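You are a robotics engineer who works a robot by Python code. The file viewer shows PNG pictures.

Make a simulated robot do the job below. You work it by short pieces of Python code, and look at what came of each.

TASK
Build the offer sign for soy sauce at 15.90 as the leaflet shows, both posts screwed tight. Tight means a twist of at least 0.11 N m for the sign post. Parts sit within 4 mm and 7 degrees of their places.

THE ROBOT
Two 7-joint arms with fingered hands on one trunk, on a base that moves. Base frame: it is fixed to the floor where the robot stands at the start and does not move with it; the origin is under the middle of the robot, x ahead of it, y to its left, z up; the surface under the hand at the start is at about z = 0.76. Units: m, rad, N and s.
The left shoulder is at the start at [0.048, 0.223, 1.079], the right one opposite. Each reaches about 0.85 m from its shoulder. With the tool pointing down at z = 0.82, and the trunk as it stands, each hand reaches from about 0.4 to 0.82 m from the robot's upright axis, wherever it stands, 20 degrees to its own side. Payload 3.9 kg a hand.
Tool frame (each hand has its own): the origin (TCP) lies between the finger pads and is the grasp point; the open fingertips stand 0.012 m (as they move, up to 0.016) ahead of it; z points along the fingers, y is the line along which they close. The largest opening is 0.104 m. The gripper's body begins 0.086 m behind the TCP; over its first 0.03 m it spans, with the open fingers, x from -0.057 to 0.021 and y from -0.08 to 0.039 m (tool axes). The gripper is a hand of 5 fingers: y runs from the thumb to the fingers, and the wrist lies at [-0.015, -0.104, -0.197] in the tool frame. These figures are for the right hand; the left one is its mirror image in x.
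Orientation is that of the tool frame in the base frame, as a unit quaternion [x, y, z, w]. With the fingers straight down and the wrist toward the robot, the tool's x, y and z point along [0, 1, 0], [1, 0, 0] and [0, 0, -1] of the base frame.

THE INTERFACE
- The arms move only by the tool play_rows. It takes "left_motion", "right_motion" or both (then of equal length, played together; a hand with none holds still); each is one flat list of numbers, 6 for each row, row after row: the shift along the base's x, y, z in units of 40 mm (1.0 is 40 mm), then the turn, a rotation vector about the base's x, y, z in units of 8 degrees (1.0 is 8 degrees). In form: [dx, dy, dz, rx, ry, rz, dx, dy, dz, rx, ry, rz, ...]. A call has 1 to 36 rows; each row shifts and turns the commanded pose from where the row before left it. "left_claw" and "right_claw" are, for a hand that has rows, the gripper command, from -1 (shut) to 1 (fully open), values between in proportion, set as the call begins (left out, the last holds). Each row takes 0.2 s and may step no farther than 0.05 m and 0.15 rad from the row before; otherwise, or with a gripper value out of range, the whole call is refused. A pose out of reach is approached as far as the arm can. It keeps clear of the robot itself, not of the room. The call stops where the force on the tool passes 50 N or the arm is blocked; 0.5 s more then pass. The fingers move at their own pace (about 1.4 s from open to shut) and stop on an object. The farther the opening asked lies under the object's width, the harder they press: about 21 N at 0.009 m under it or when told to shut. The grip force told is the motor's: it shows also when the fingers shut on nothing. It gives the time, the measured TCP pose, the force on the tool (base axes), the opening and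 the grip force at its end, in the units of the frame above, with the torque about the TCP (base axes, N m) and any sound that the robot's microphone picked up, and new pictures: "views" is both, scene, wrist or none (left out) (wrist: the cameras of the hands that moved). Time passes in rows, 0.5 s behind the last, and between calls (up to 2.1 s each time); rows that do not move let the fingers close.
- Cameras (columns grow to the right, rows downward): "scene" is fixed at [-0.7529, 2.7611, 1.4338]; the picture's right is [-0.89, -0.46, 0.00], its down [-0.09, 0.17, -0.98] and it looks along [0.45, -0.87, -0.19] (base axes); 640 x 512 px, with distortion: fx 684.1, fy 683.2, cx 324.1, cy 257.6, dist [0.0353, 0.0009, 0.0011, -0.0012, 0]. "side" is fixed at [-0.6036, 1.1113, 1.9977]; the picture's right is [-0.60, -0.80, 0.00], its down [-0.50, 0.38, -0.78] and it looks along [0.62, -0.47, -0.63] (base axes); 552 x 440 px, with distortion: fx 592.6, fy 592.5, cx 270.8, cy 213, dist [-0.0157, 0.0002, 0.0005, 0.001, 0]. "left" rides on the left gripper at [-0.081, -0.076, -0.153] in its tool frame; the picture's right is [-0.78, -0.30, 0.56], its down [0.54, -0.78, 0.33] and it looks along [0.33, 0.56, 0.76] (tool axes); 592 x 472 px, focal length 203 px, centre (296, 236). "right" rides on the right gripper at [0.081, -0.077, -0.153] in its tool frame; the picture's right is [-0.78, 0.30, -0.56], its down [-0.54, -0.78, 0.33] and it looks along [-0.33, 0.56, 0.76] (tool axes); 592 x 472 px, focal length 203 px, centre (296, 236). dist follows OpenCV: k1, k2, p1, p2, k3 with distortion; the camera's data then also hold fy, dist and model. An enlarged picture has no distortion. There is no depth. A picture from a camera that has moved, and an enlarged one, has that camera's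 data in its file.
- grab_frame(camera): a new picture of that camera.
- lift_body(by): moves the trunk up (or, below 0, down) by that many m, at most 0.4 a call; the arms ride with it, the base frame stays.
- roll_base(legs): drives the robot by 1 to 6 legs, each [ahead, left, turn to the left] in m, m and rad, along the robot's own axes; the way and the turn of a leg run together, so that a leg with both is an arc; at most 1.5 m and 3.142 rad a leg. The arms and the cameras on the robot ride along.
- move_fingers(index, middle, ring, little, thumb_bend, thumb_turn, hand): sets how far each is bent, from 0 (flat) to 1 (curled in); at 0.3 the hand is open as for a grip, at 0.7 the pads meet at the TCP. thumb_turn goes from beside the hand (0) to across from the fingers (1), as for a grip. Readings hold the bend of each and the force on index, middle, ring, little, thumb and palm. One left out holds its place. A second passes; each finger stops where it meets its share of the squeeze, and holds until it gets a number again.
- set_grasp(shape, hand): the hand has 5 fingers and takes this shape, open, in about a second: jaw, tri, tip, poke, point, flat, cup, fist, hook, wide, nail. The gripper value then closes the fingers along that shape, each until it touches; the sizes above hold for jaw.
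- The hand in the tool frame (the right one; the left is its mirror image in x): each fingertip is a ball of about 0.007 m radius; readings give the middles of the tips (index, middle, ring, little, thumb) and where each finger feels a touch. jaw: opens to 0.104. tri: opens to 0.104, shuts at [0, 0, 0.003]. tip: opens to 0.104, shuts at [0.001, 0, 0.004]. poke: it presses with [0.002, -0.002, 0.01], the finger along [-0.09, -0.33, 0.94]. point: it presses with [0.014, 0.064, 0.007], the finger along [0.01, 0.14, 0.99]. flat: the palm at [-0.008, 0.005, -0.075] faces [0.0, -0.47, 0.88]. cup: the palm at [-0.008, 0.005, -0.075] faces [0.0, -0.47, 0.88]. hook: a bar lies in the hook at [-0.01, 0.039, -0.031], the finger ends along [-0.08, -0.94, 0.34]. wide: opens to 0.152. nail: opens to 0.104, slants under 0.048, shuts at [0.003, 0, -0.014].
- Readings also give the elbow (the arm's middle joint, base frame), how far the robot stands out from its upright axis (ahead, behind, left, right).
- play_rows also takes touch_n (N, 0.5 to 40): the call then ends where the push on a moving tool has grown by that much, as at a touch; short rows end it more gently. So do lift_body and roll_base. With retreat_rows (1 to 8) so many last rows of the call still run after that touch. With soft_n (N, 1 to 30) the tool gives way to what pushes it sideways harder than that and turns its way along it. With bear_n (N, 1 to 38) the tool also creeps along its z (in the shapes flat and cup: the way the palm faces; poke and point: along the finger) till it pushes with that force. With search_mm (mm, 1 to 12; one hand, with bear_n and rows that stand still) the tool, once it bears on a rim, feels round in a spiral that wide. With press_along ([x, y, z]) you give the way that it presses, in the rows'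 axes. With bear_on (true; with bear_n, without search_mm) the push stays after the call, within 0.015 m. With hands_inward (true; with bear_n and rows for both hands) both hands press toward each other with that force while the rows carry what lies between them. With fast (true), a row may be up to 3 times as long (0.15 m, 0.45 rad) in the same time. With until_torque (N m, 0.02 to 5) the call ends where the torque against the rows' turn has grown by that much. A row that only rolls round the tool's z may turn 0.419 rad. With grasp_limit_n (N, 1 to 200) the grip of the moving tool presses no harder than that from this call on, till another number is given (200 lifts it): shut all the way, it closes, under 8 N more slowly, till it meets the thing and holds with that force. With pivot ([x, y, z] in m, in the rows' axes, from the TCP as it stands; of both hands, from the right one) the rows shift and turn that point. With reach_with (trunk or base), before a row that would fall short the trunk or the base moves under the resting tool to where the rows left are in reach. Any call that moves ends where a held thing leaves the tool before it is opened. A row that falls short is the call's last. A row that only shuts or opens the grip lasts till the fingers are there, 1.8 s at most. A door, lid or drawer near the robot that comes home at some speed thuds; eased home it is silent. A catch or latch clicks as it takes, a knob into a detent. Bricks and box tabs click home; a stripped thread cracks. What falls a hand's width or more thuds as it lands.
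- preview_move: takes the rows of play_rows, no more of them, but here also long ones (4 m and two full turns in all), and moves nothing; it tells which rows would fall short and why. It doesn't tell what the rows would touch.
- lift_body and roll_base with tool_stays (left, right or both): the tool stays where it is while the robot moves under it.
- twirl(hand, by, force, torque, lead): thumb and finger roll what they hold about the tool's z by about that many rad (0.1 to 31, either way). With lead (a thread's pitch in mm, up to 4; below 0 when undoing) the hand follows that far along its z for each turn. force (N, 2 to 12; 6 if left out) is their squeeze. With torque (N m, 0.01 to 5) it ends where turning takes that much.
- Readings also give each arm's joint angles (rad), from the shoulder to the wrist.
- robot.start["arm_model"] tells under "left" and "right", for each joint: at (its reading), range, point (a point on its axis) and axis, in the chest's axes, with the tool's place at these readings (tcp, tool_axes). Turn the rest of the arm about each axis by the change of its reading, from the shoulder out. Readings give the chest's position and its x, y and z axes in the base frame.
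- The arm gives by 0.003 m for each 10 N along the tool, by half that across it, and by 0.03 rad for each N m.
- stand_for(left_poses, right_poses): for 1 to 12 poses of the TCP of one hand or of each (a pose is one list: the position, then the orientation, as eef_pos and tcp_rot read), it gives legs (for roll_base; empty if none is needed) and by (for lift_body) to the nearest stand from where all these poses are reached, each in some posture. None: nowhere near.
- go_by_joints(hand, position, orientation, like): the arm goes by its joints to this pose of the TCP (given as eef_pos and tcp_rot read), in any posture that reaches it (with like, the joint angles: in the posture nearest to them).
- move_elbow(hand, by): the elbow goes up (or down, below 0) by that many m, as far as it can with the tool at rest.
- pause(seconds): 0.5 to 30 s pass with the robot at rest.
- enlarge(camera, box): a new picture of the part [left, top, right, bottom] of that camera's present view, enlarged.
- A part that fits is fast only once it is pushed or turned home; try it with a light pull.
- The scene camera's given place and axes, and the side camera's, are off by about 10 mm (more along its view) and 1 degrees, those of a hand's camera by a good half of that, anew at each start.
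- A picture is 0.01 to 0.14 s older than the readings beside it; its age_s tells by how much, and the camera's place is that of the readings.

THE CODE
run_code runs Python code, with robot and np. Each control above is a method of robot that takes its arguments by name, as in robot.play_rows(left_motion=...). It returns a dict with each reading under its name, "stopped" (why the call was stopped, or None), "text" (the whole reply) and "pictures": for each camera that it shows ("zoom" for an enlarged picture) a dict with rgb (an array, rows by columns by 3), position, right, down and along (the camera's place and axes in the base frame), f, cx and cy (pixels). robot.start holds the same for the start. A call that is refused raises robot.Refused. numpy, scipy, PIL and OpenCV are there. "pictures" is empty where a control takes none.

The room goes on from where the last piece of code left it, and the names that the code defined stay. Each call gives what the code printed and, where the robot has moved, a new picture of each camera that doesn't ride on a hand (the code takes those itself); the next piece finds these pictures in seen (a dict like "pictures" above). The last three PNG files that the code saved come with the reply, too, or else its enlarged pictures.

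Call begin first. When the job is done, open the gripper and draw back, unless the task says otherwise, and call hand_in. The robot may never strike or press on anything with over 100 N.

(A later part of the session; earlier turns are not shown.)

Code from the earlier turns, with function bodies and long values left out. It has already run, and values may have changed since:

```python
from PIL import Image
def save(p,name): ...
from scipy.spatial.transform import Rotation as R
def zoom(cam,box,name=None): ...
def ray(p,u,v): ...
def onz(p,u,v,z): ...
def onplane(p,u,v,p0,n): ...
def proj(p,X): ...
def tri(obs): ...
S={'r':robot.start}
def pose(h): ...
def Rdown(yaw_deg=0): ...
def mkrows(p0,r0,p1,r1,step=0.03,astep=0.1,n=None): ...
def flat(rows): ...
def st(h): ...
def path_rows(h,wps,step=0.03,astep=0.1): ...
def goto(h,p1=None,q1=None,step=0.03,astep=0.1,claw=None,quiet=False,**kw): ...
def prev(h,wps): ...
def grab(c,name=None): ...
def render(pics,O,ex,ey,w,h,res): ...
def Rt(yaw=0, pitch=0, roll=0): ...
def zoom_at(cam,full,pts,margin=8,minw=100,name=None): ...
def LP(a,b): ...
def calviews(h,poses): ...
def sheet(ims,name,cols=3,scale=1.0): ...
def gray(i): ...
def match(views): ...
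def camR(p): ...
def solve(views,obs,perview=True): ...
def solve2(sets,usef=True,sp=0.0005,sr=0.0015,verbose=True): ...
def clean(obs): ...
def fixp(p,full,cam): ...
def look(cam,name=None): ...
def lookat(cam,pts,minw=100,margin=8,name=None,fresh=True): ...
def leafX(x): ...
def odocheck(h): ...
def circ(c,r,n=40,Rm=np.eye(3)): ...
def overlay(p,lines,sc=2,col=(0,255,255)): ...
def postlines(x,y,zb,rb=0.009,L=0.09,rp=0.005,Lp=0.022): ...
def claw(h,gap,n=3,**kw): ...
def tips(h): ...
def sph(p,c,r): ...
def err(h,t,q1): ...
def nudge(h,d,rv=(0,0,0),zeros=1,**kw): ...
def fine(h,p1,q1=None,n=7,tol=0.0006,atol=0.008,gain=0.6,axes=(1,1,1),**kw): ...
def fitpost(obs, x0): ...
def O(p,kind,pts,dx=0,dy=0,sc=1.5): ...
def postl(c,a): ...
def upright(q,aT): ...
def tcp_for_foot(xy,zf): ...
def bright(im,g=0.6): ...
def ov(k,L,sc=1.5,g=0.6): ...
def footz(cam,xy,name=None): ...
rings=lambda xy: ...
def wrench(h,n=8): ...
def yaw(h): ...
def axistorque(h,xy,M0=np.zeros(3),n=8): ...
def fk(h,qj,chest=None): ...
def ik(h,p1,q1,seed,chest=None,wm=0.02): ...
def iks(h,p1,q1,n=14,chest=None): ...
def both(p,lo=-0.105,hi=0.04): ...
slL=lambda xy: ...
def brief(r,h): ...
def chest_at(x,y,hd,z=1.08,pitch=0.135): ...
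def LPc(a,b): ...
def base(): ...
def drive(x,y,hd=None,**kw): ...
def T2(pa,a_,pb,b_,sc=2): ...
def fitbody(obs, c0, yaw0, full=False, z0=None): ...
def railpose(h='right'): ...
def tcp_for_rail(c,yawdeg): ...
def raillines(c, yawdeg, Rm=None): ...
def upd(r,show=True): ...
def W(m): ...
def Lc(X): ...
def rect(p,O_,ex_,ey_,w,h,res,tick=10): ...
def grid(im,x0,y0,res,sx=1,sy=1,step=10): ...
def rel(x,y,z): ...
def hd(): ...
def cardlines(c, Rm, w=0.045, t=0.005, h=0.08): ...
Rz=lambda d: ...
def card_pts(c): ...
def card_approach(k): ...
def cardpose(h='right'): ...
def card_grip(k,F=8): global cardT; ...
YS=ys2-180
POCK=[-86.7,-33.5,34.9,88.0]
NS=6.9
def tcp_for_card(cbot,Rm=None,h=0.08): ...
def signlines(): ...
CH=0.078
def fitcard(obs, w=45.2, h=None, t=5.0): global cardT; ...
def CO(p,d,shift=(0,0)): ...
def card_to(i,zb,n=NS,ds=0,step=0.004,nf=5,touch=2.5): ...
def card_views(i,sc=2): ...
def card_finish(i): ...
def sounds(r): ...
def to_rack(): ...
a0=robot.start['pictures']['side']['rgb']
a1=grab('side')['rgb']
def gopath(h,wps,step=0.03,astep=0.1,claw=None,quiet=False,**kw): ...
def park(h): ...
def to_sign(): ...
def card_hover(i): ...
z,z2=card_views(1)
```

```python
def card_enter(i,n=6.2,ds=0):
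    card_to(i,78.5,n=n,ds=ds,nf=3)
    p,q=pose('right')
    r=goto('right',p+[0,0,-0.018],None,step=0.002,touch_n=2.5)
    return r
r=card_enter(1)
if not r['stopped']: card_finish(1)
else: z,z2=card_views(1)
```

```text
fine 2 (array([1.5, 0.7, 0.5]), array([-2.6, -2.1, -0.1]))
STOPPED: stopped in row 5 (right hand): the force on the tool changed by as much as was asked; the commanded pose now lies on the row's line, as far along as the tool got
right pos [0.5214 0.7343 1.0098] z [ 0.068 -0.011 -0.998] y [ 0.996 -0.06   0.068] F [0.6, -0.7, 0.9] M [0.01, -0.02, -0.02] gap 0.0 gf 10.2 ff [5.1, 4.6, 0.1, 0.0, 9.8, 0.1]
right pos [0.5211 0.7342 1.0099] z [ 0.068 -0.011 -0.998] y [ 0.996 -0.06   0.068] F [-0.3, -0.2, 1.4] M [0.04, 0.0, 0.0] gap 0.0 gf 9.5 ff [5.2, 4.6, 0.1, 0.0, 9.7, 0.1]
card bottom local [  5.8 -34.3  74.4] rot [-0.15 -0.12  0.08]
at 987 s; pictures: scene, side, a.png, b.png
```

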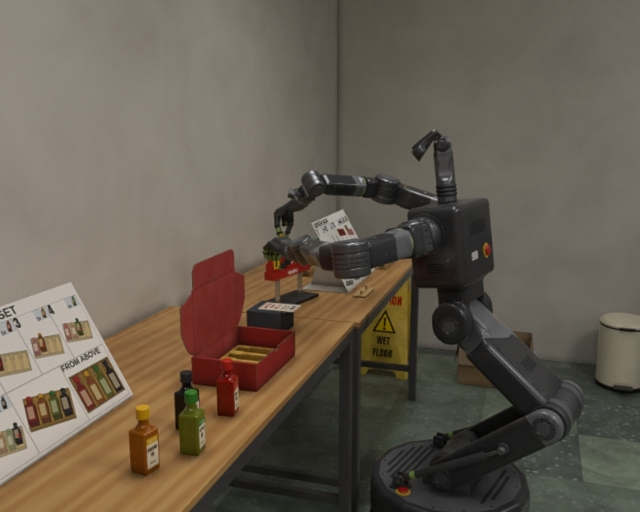

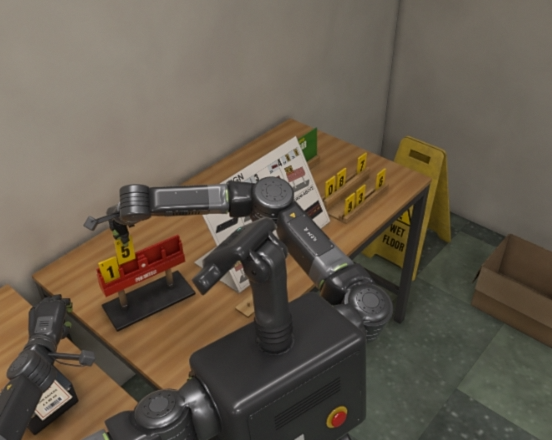

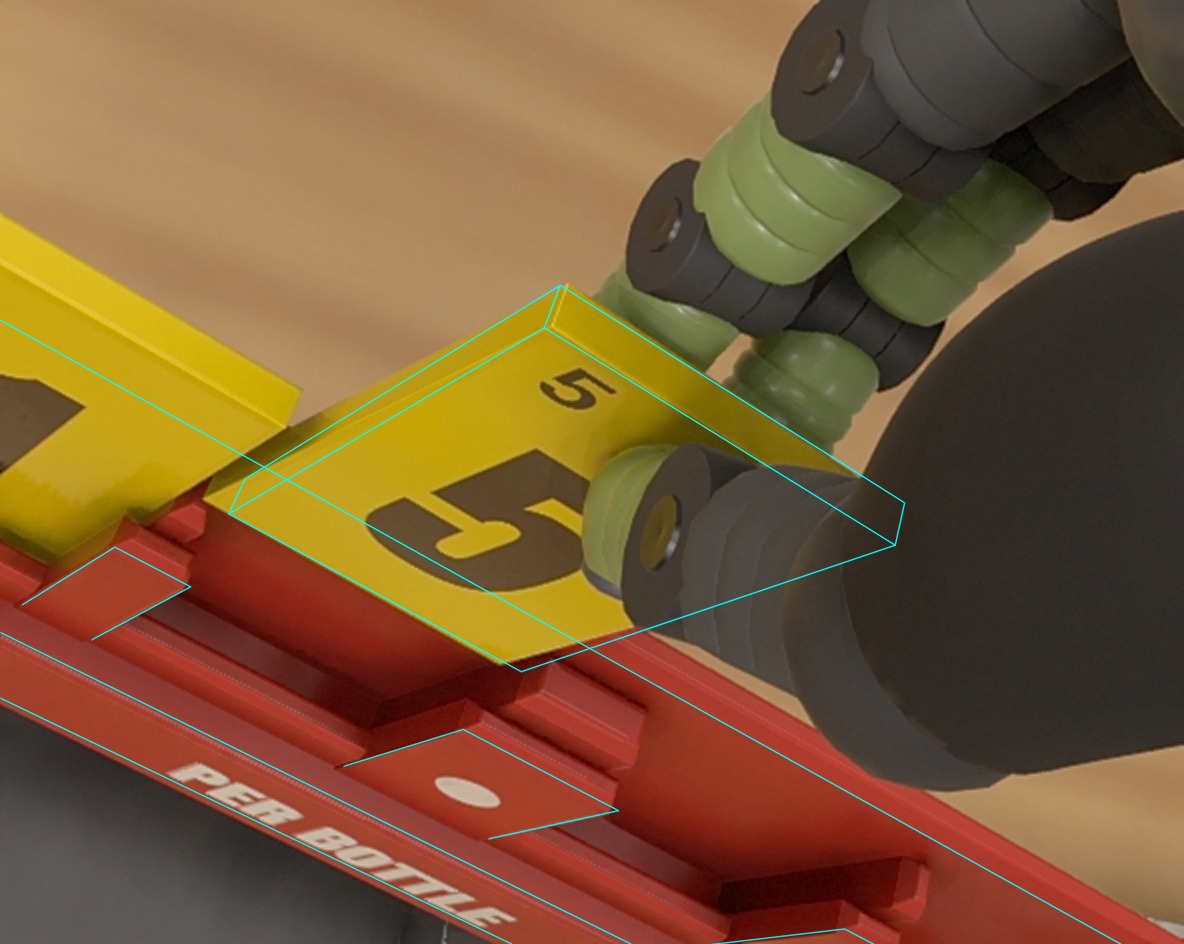

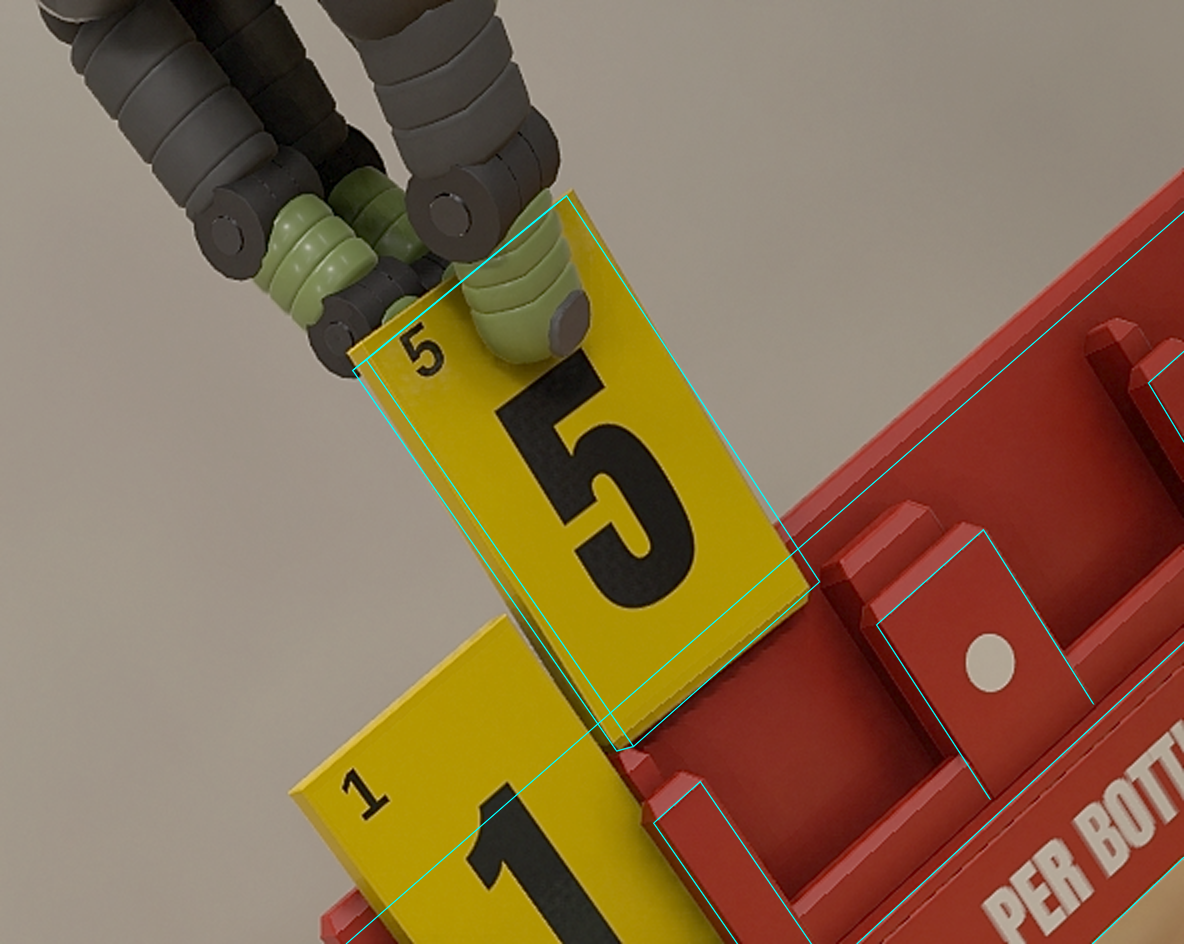

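```python
fitcard(CO(z,dict(bTL=(568,284),fTL=(552,326),fBL=(203,497),fBR=(500,666)),(0,2))+CO(z2,dict(fTL=(358,345),bTL=(346,353),fTR=(572,190),fBL=(627,741),fBR=(810,590)),(-1,0)),h=0.076)
c,M=cardpose(); print('card bottom local',Lc(c+M@[0,0,-CH]),'rot',np.degrees(R.from_matrix(M@Rz(YS).T).as_rotvec()).round(2))
nudge('right',[-0.001,0,0.005])
card_to(1,80,n=7.0,ds=0.3); z,z2=card_views(1)
```

```text
res [0.3 0.3 1.  0.4 0.2 0.5 0.3 2.6 0.3] h 5.169878828456423e-26 shift mm [-1.1 -0.   1.2] rot deg [ 2.6  -0.38 -0.74] in tool [-0.     -0.0012 -0.0069]
card bottom local [  6.5 -37.8  75.7] rot [ 2.45 -0.5  -0.66]
fine 4 (array([-0.1, -0.1, -0.4]), array([ 4.4, -3.2, -1.6]))
right pos [0.5209 0.7325 1.0138] z [ 0.062 -0.048 -0.997] y [ 0.997 -0.048  0.065] F [0.1, -0.4, -1.3] M [0.01, 0.0, 0.0] gap 0.0 gf 10.1 ff [4.8, 4.1, 0.0, 0.1, 9.1, 0.0]
card bottom local [  6.9 -33.3  79.5] rot [ 0.25 -0.19 -0.09]
at 992 s; pictures: scene, side, a.png, b.png
```

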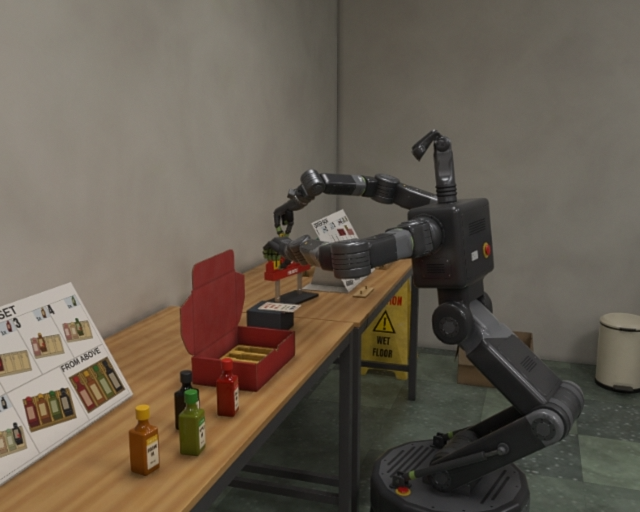

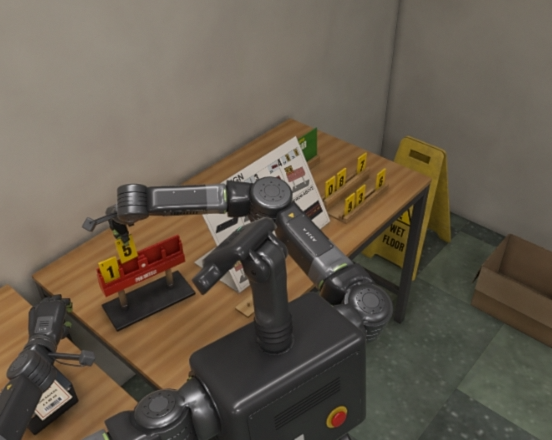

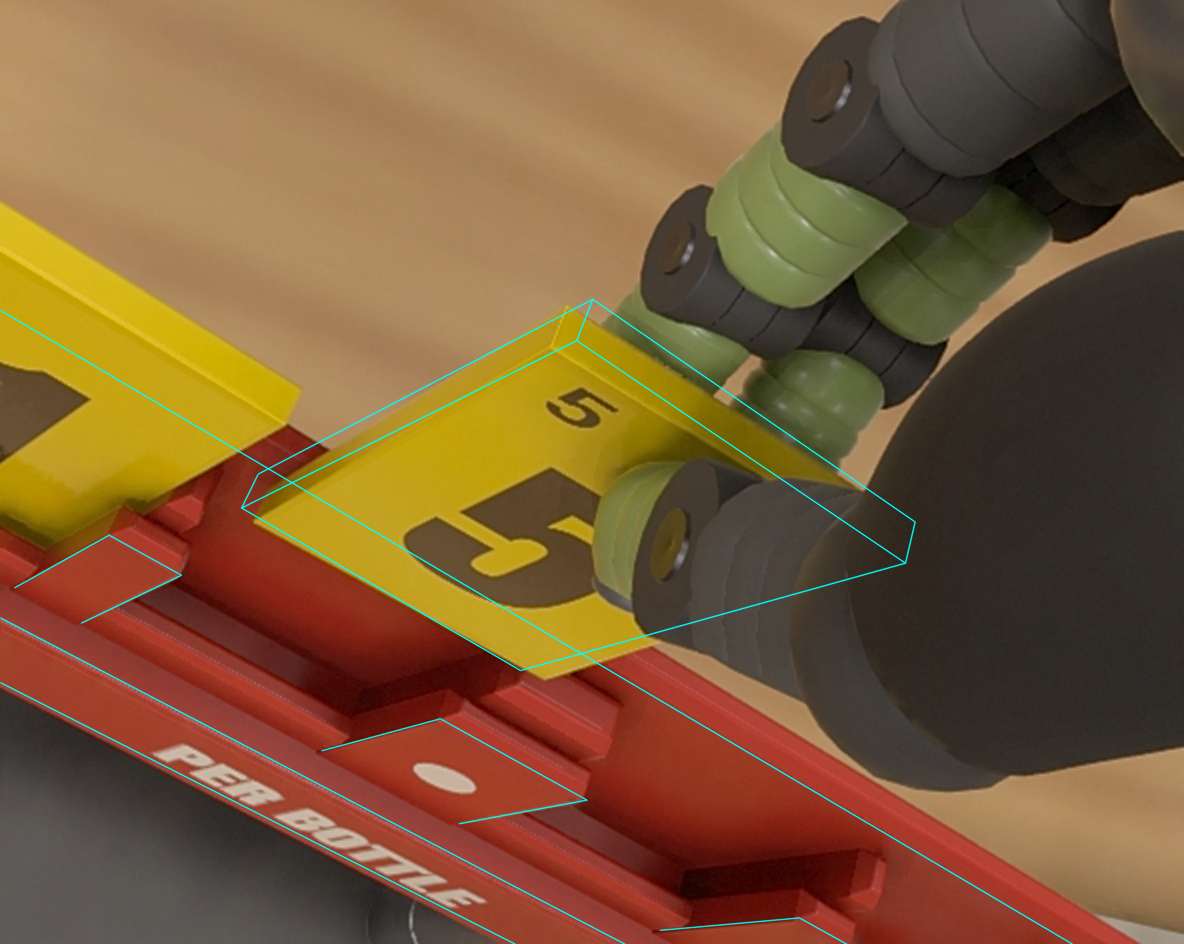

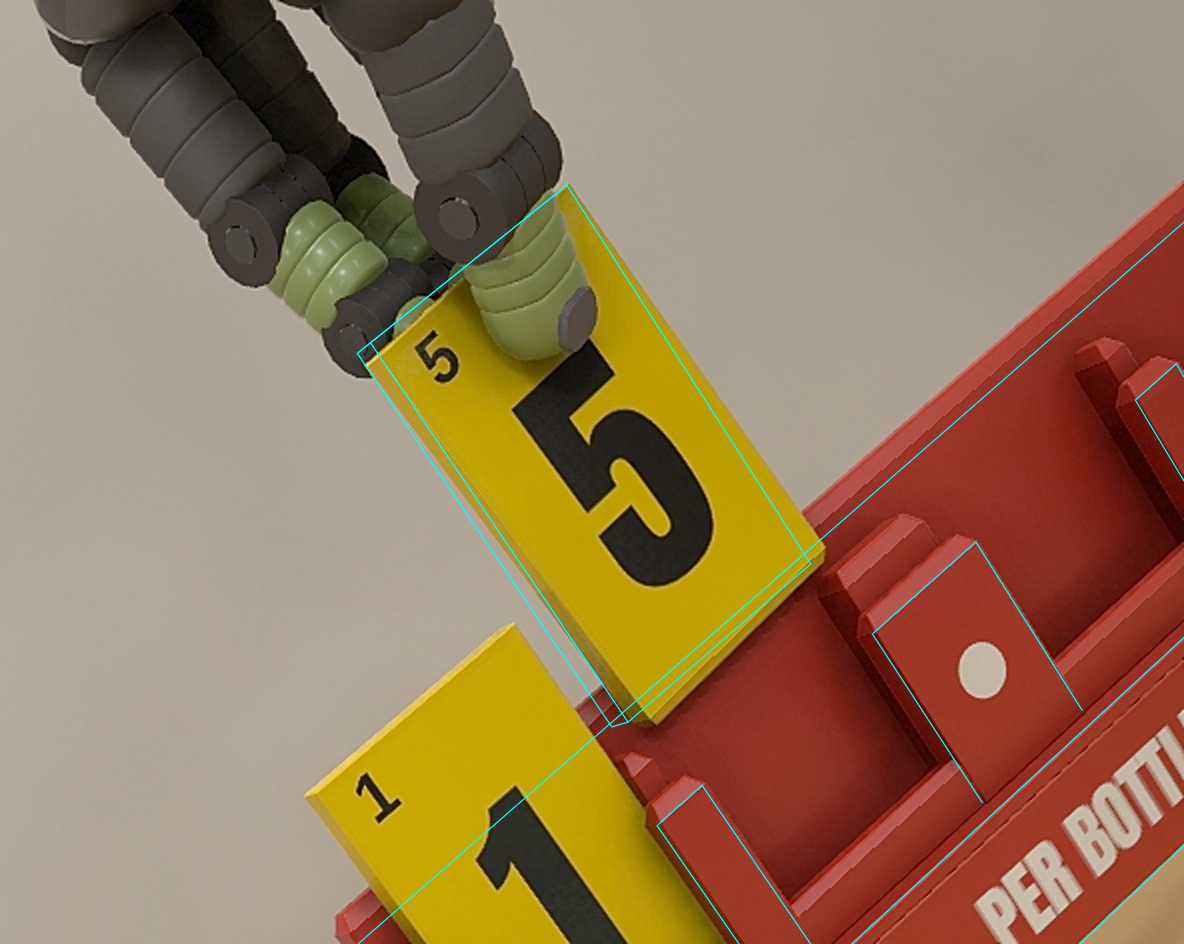

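```python
fitcard(CO(z,dict(bTL=(568,306),fTL=(552,347),fBL=(254,520),fBR=(546,680),bBL=(267,486)),(1,1))+CO(z2,dict(fTL=(377,357),bTL=(365,366),fTR=(570,184),fBL=(649,718),fBR=(825,546)),(-1,0)),h=0.076)
c,M=cardpose(); print('card bottom local',Lc(c+M@[0,0,-CH]),'rot',np.degrees(R.from_matrix(M@Rz(YS).T).as_rotvec()).round(2))
card_to(1,79,n=7.0,ds=0.5); z,z2=card_views(1)
```

```text
res [0.4 0.3 0.7 0.5 1.2 0.1 0.4 0.7 0.5 0.7] h 0.0 shift mm [-0.9  0.9 -1.2] rot deg [-3.39 -0.79 -0.49] in tool [ 0.0009 -0.0022 -0.0058]
card bottom local [  6.6 -29.6  78.5] rot [-3.14 -0.98 -0.57]
fine 2 (array([-0.2, -0.2, -0.1]), array([ 2. ,  1.5, -3. ]))
right pos [0.5214 0.7322 1.0136] z [ 0.044  0.009 -0.999] y [ 0.998 -0.045  0.044] F [-0.3, -0.1, -0.9] M [0.05, 0.05, -0.02] gap 0.0 gf 9.6 ff [4.8, 4.9, 0.1, 0.0, 9.8, 0.0]
card bottom local [  7.6 -33.3  78.2] rot [ 0.12  0.09 -0.25]
at 995 s; pictures: scene, side, a.png, b.png
```

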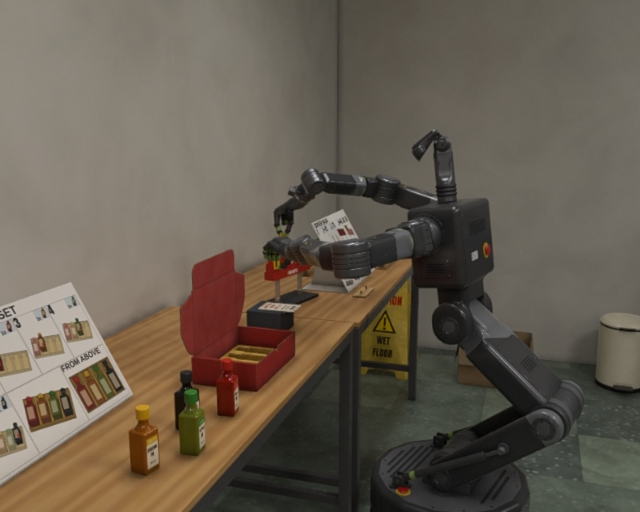

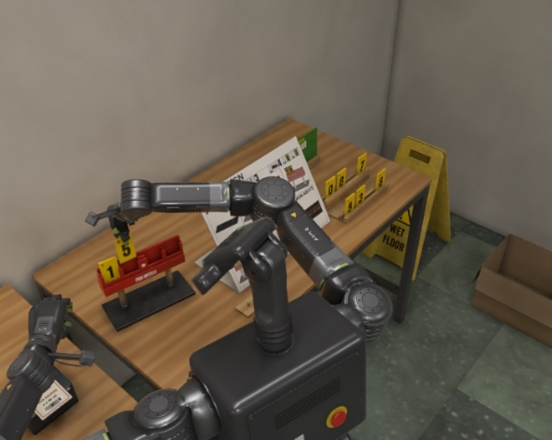

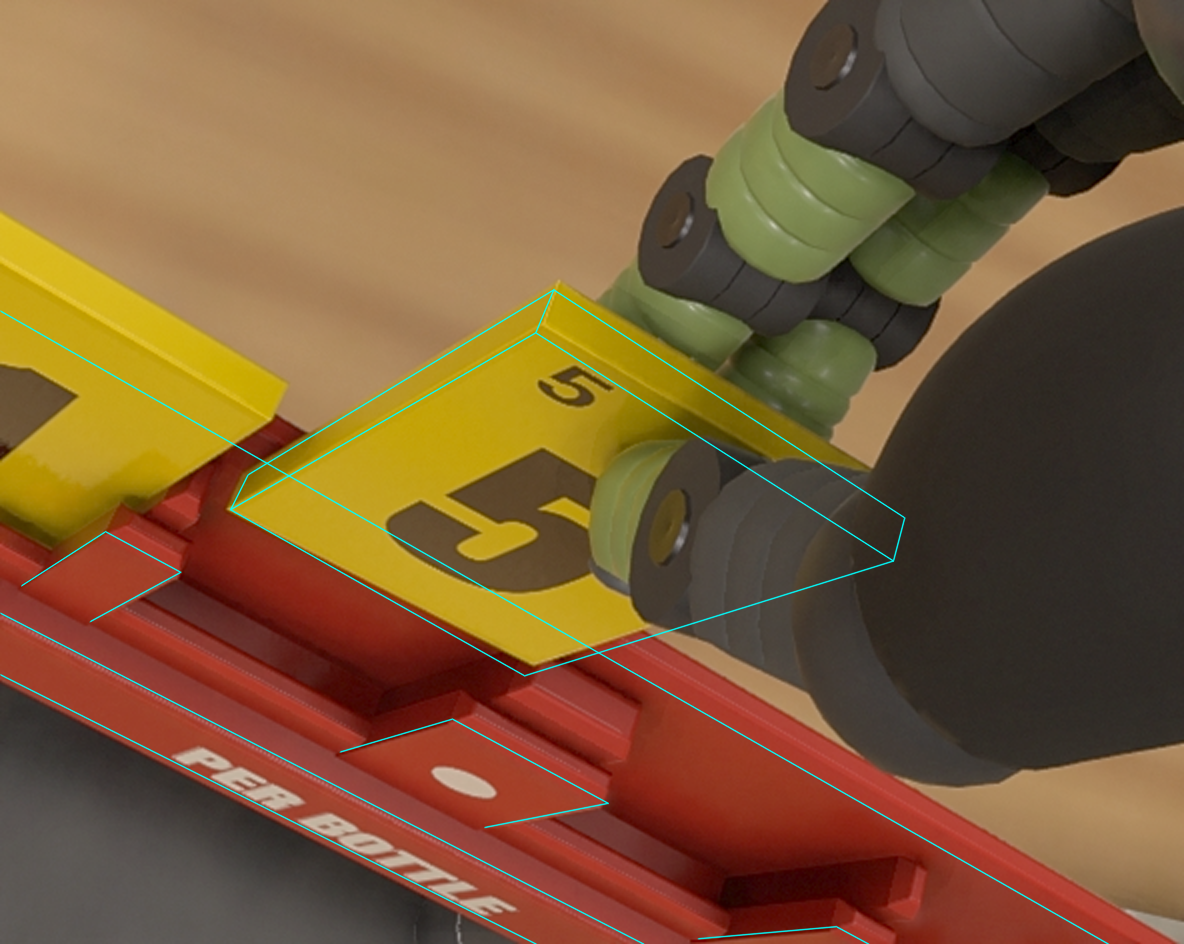

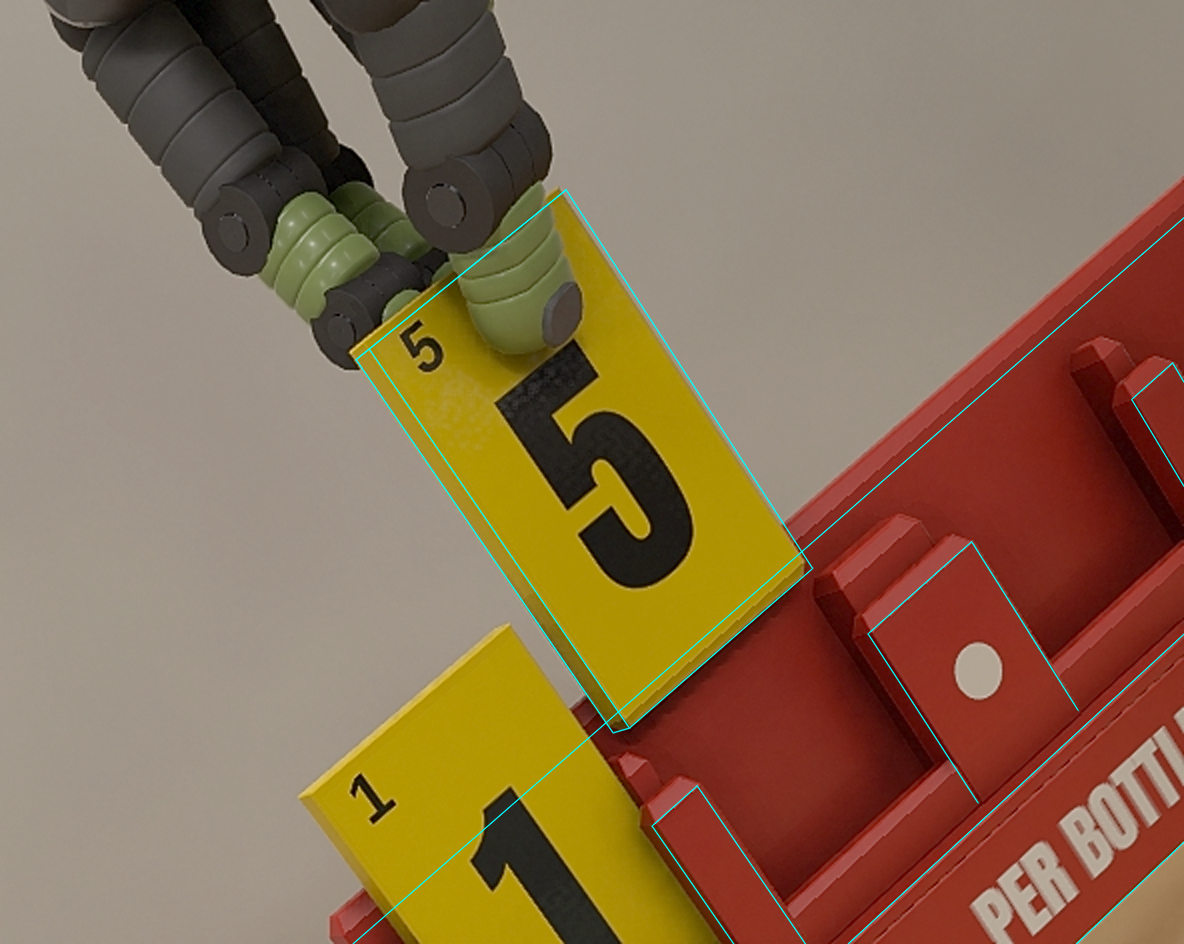

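```python
print(pose('right'))
```

```text
(array([0.5214, 0.7322, 1.0136]), Rotation.from_matrix(array([[ 0.045 ,  0.998 ,  0.044 ],
                            [ 0.9989, -0.0454,  0.0089],
                            [ 0.0109,  0.0436, -0.999 ]])))
at 995 s; pictures: none, as the robot has not moved
```

```python
p,q=pose('right')
r=goto('right',p+[0,0,-0.018],None,step=0.002,touch_n=2.5)
print(r['stopped'])
z,z2=card_views(1)
```

```text
right pos [0.522  0.7342 0.9966] z [ 0.044  0.009 -0.999] y [ 0.998 -0.045  0.044] F [-0.3, 0.4, -0.5] M [0.01, 0.02, -0.01] gap 0.0 gf 10.1 ff [5.1, 4.6, 0.0, 0.1, 9.6, 0.0]
None
right pos [0.5219 0.7341 0.9966] z [ 0.044  0.009 -0.999] y [ 0.998 -0.045  0.044] F [0.4, -0.4, -0.4] M [0.0, 0.0, 0.0] gap 0.0 gf 9.8 ff [4.8, 5.0, 0.0, 0.0, 9.8, 0.0]
card bottom local [  7.2 -35.2  61.2] rot [ 0.12  0.09 -0.25]
at 998 s; pictures: scene, side, a.png, b.png
```

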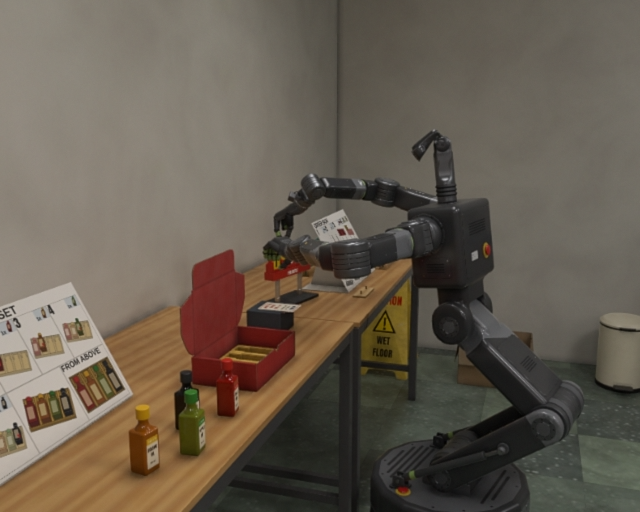

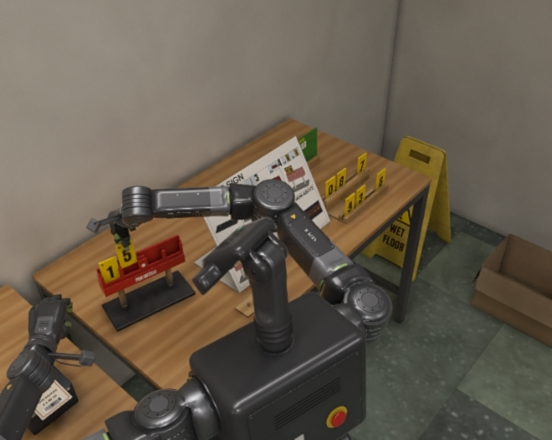

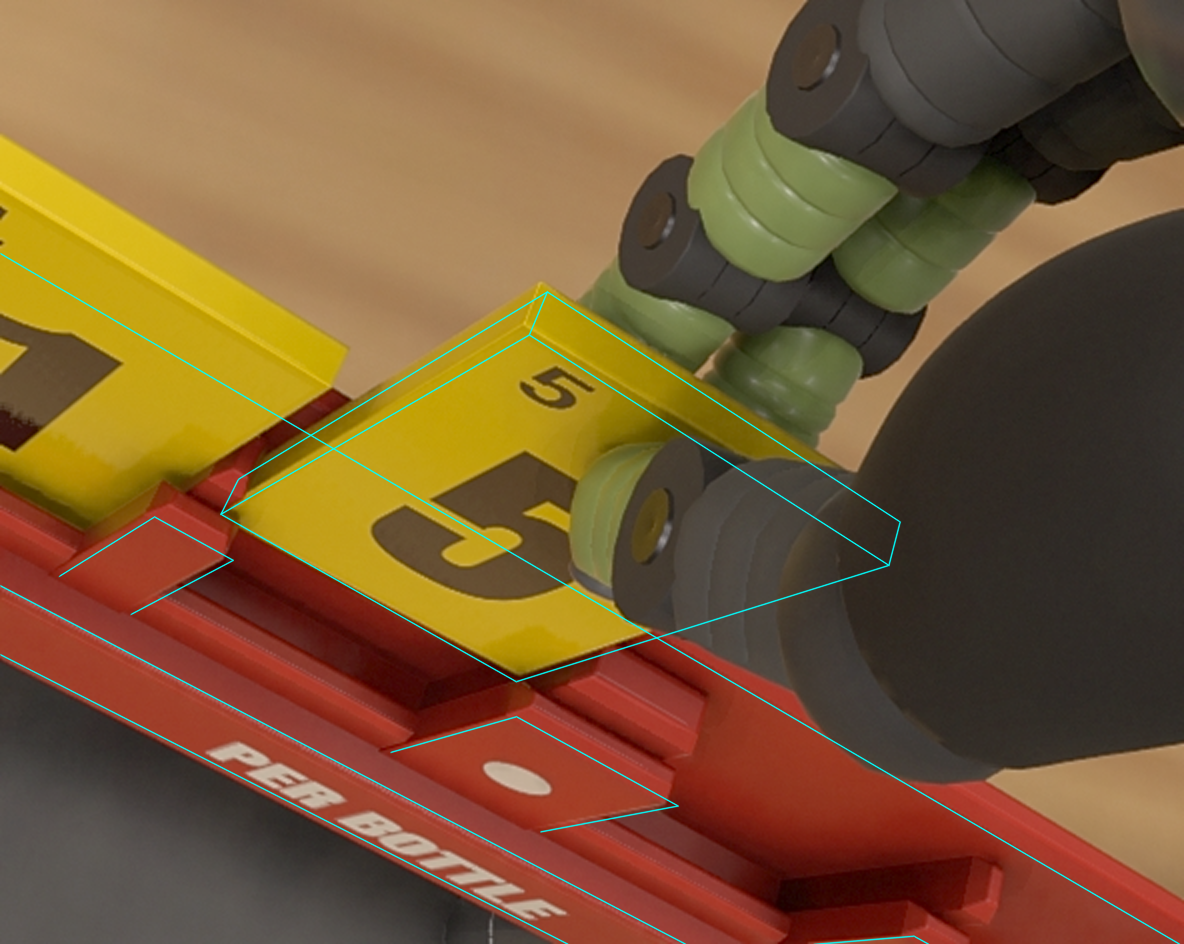

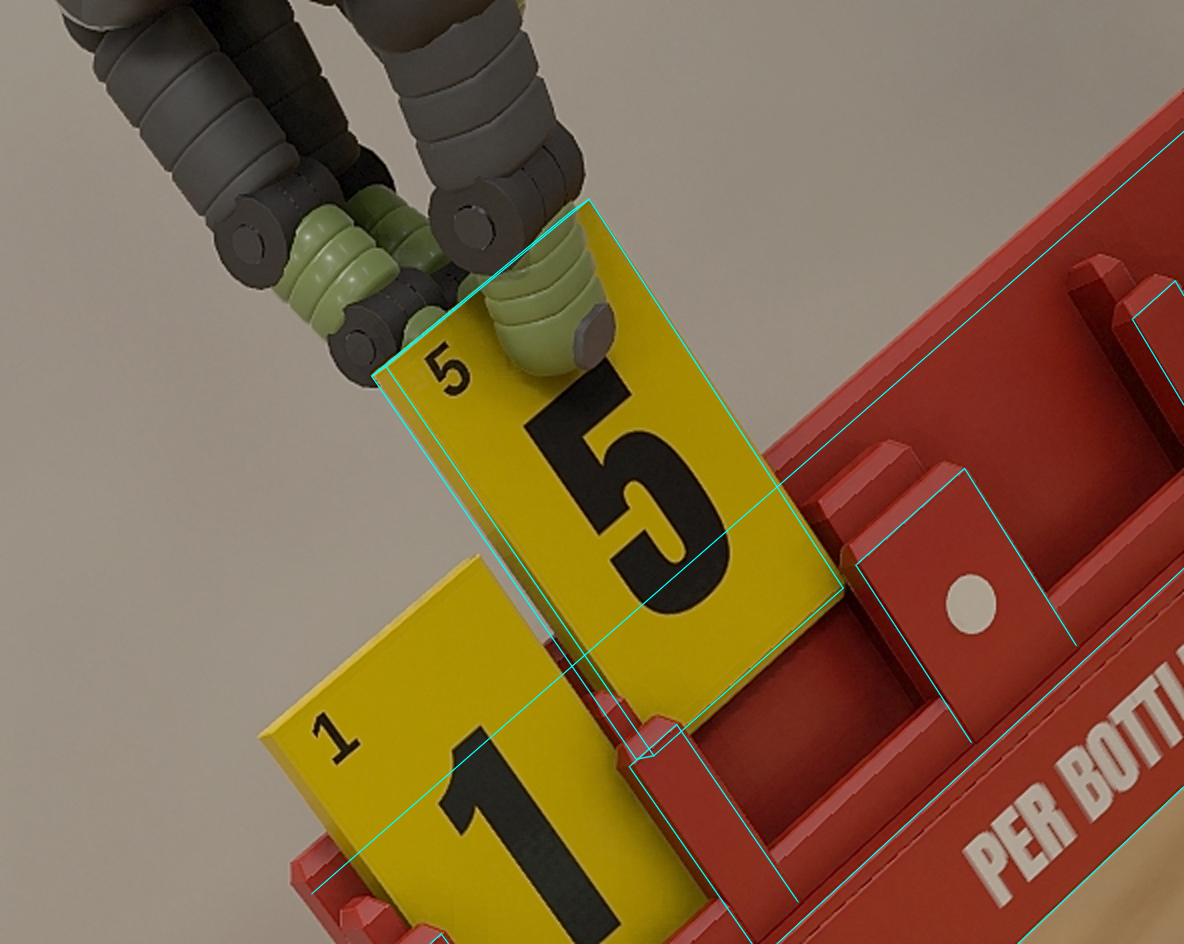

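```python
p,q=pose('right')
goto('right',p+[0,-0.0012,-0.002],None,step=0.002,touch_n=2.5)
card_finish(1)
```

```text
right pos [0.5218 0.7319 0.9957] z [ 0.044  0.009 -0.999] y [ 0.998 -0.045  0.044] F [-0.3, -0.5, -0.6] M [-0.02, 0.0, -0.03] gap 0.0 gf 10.1 ff [4.9, 5.0, 0.0, 0.1, 9.9, 0.1]
right pos [0.5216 0.7313 0.9625] z [ 0.045  0.007 -0.999] y [ 0.998 -0.045  0.045] F [0.2, 0.0, 2.8] M [0.01, -0.02, -0.01] gap 0.0013 gf 10.4 ff [4.9, 4.9, 0.0, 0.1, 9.7, 0.0]
bottom [  7.2 -32.2  27.1] [-0.02, 0.12, 2.46] [4.9, 4.9, 0.0, 0.0, 9.9, 0.0]
right pos [0.5204 0.7318 0.9617] z [ 0.045  0.007 -0.999] y [ 0.998 -0.045  0.045] F [-0.4, -0.3, 0.2] M [0.04, 0.01, 0.02] gap 0.0236 gf 0.0 ff [0.1, 0.1, 0.1, 0.0, 0.0, 0.0]
right pos [0.5206 0.7305 1.0108] z [ 0.045  0.007 -0.999] y [ 0.998 -0.045  0.045] F [-0.1, -0.1, 0.2] M [0.0, -0.02, -0.03] gap 0.0236 gf 0.1 ff [0.0, 0.0, 0.1, 0.0, 0.0, 0.0]
at 1007 s; pictures: scene, side, a.png
```

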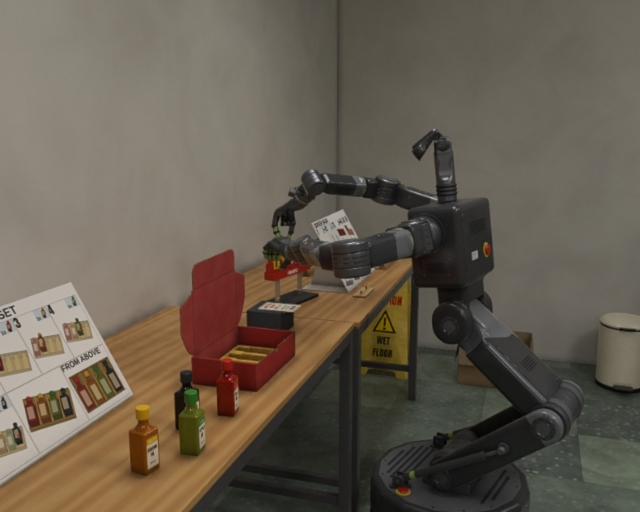

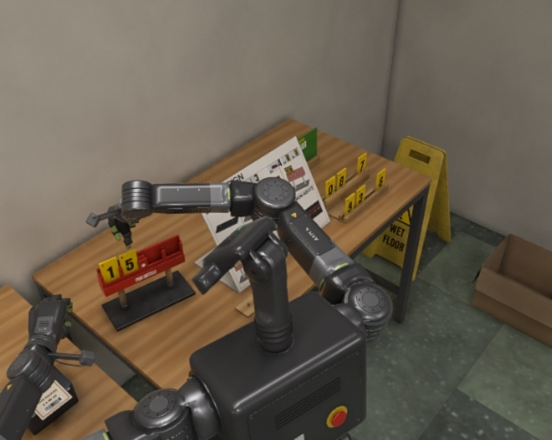

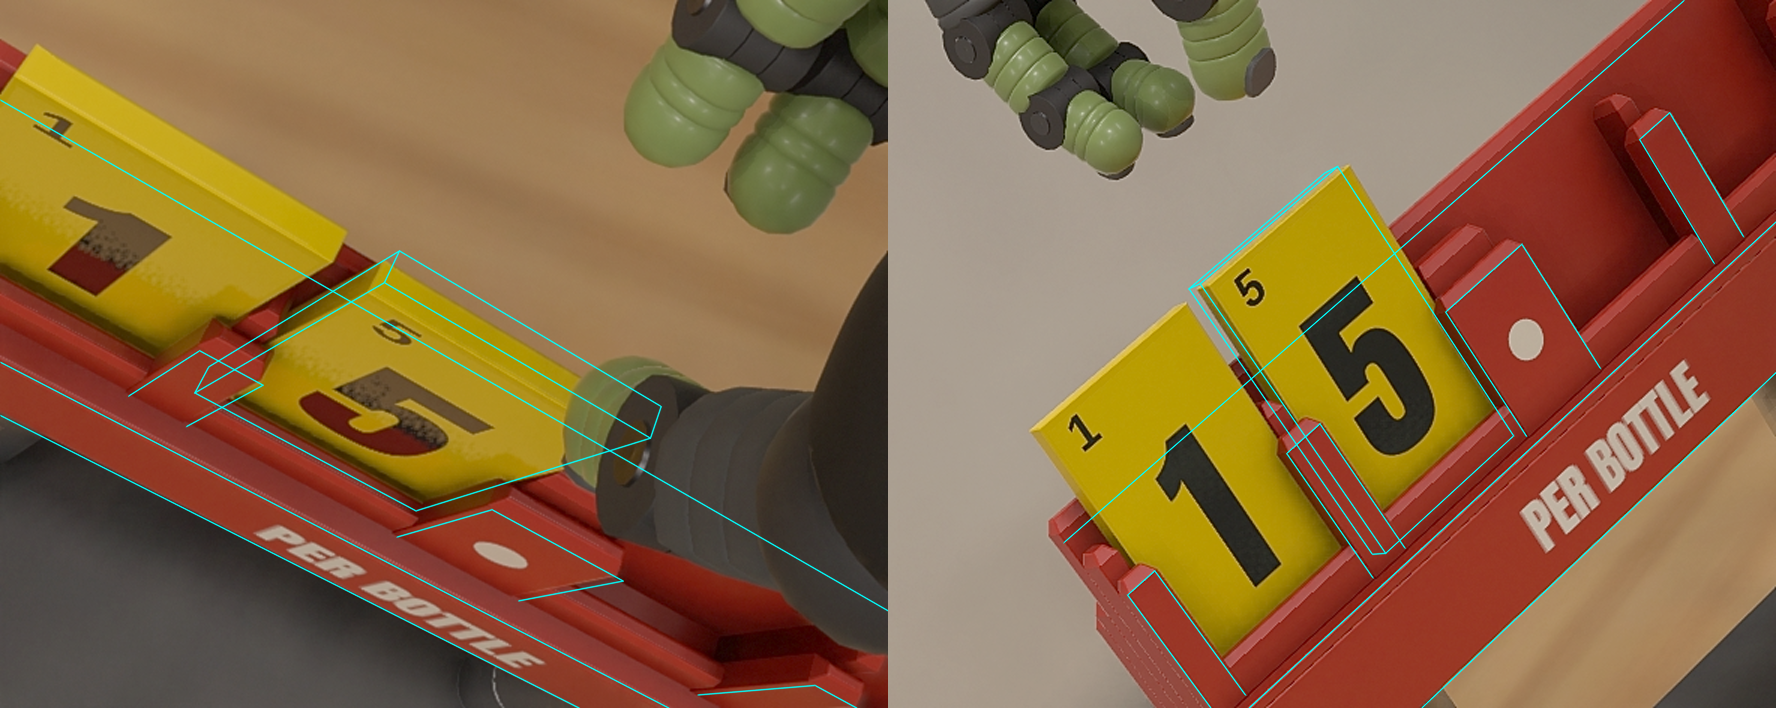

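```python
to_rack()
card_approach('9')
```

```text
base [-0.0643  0.105   0.094 ] [0.462, 0.413, 0.6, 0.565]
right pos [ 0.3651 -0.1035  1.1593] z [-0.001 -0.007 -1.   ] y [ 0.995  0.096 -0.002] F [-0.5, 1.0, -0.2] M [-0.02, 0.0, -0.01] gap 0.025 gf 0.1 ff [0.0, 0.0, 0.0, 0.0, 0.1, 0.1]
fine 3 (array([-1. , -0. , -0.2]), array([ 2.8,  0.3, -1.3]))
at 1030 s; pictures: scene, side, a.png
```

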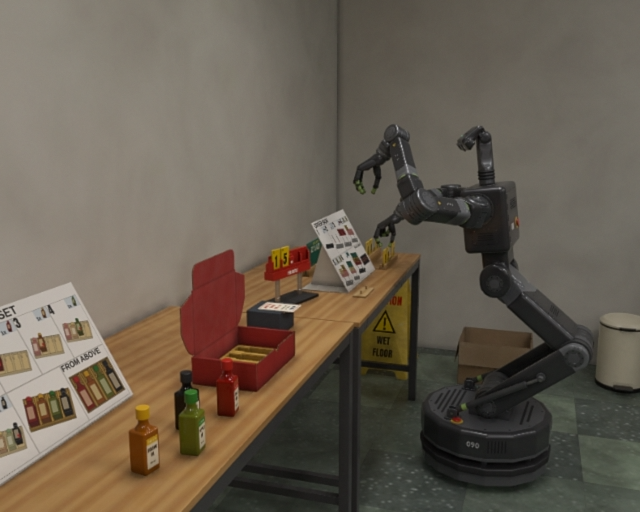

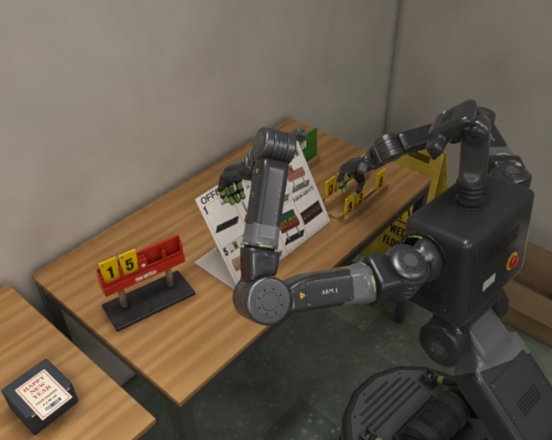

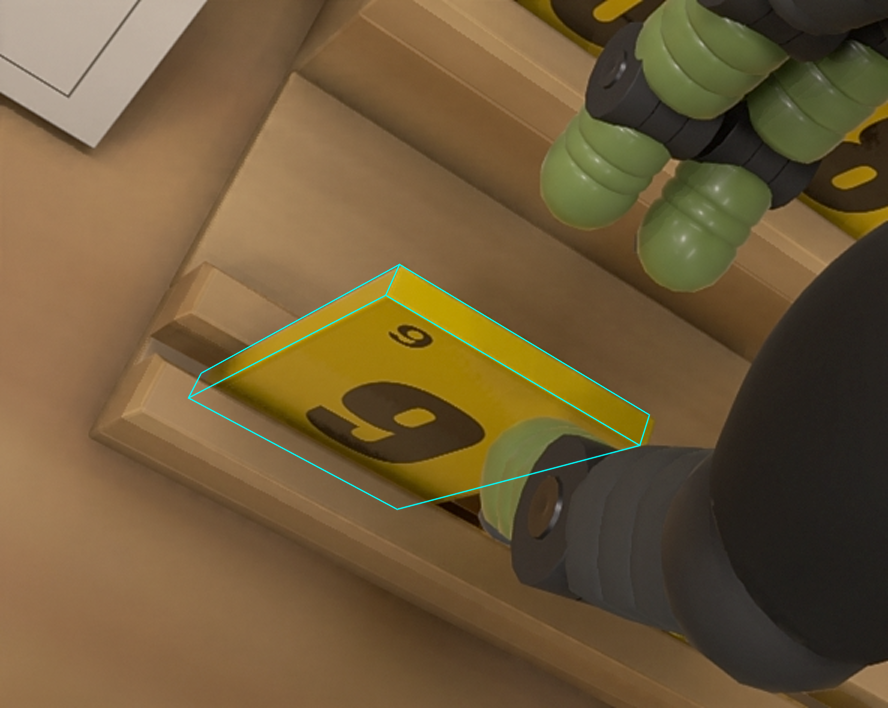

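```python
z=card_grip('9',F=10)
```

```text
fine 3 (array([0. , 0.3, 0.3]), array([ 1.5, -1.3, -1.3]))
right pos [0.4471 0.0065 0.8376] z [-0.     0.003 -1.   ] y [0.981 0.193 0.   ] F [-0.1, 0.7, 0.7] M [0.0, 0.03, -0.01] gap 0.0125 gf 0.0 ff [0.0, 0.0, 0.1, 0.0, 0.1, 0.0]
right pos [0.4471 0.0065 0.8379] z [-0.     0.003 -1.   ] y [0.981 0.193 0.   ] F [-0.3, 0.3, 0.3] M [0.0, -0.01, -0.03] gap 0.0001 gf 4.1 ff [3.1, 2.0, 0.1, 0.0, 4.8, 0.0]
right pos [0.4472 0.0065 0.8376] z [ 0.001  0.002 -1.   ] y [0.981 0.193 0.002] F [-0.3, 0.5, 0.0] M [-0.02, -0.01, 0.01] gap 0.0002 gf 9.6 ff [5.1, 4.8, 0.1, 0.0, 9.6, 0.1]
[[0.009, 0.0058, 0.0038], [-0.0083, 0.0054, 0.0041], [-0.0253, -0.005, -0.0635], [-0.0368, -0.006, -0.0702], [0.0007, -0.0088, 0.0024]] [[0.01, 0.0012, 0.0042], [-0.0087, 0.001, 0.0034], None, None, [-0.0002, -0.0042, 0.0029]]
right pos [0.4481 0.0056 0.8628] z [-0.     0.003 -1.   ] y [0.981 0.193 0.   ] F [0.1, -0.1, 0.0] M [0.0, -0.02, -0.01] gap 0.0002 gf 9.5 ff [4.8, 4.8, 0.0, 0.0, 9.5, 0.1]
right pos [0.4481 0.008  0.9628] z [-0.     0.003 -1.   ] y [0.981 0.193 0.   ] F [-0.3, -0.3, -0.6] M [0.0, 0.0, 0.0] gap 0.0007 gf 10.2 ff [5.4, 4.8, 0.0, 0.0, 10.1, 0.0]
[-0.09, 0.18, -0.28] [[0.009, 0.0058, 0.0038], [-0.0086, 0.0063, 0.0035], [-0.0245, -0.0031, -0.0653], [-0.037, -0.0048, -0.0702], [0.0007, -0.0088, 0.0024]] [[0.0095, 0.0008, 0.0043], [-0.0089, 0.0013, 0.0041], None, None, [0.0006, -0.0045, 0.0027]]
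at 1042 s; pictures: scene, side, a.png
```

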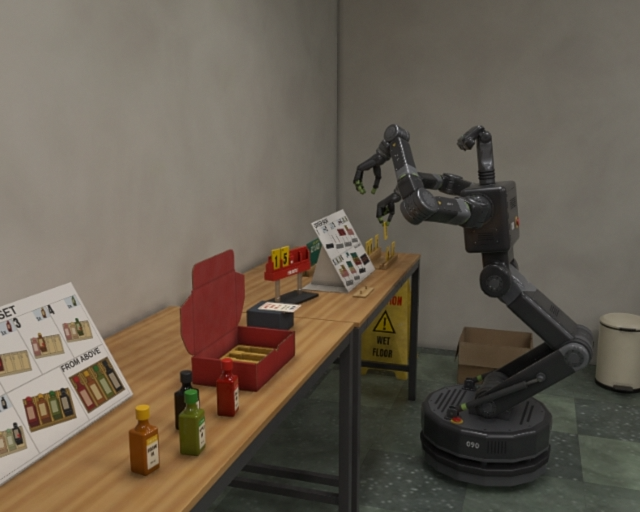

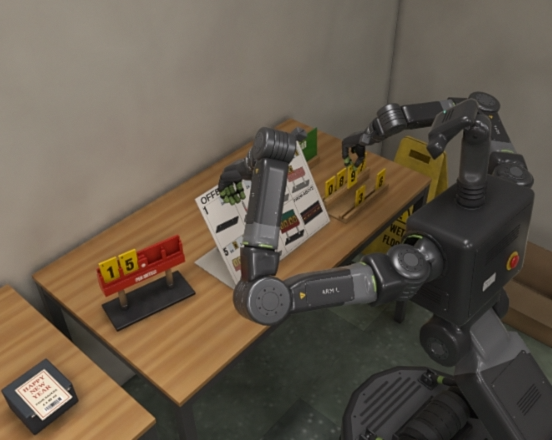

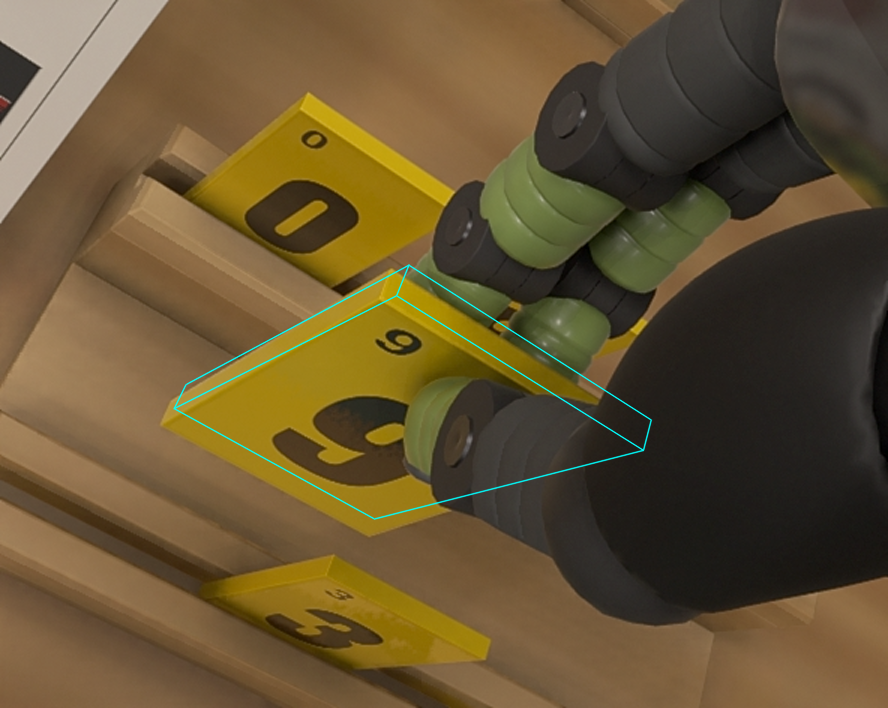

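```python
to_sign()
z,z2=card_hover(2)
```

```text
base [-0.1107  0.7009 -0.049 ] [0.466, 0.414, 0.598, 0.572]
left pos [0.4102 0.9403 0.9639] z [ 0.569 -0.358 -0.74 ] y [ 0.631 -0.388  0.672] F [-0.8, 0.4, -0.2] M [-0.01, 0.01, -0.04] gap 0.0225 gf 0.0 ff [0.1, 0.1, 0.0, 0.0, 0.0, 0.0]
fine 2 (array([-0.8,  0.5, -0.9]), array([ 3. ,  0.1, -0.3]))
right pos [0.5132 0.666  1.0463] z [ 0.002  0.004 -1.   ] y [ 0.998 -0.059  0.001] F [-1.3, 0.2, -0.7] M [-0.01, 0.02, 0.01] gap 0.0 gf 10.0 ff [5.2, 4.7, 0.0, 0.0, 10.0, 0.0]
card bottom local [  9.8  34.3 113.2] rot [ 0.17  0.   -0.02]
at 1062 s; pictures: scene, side, a.png, b.png
```

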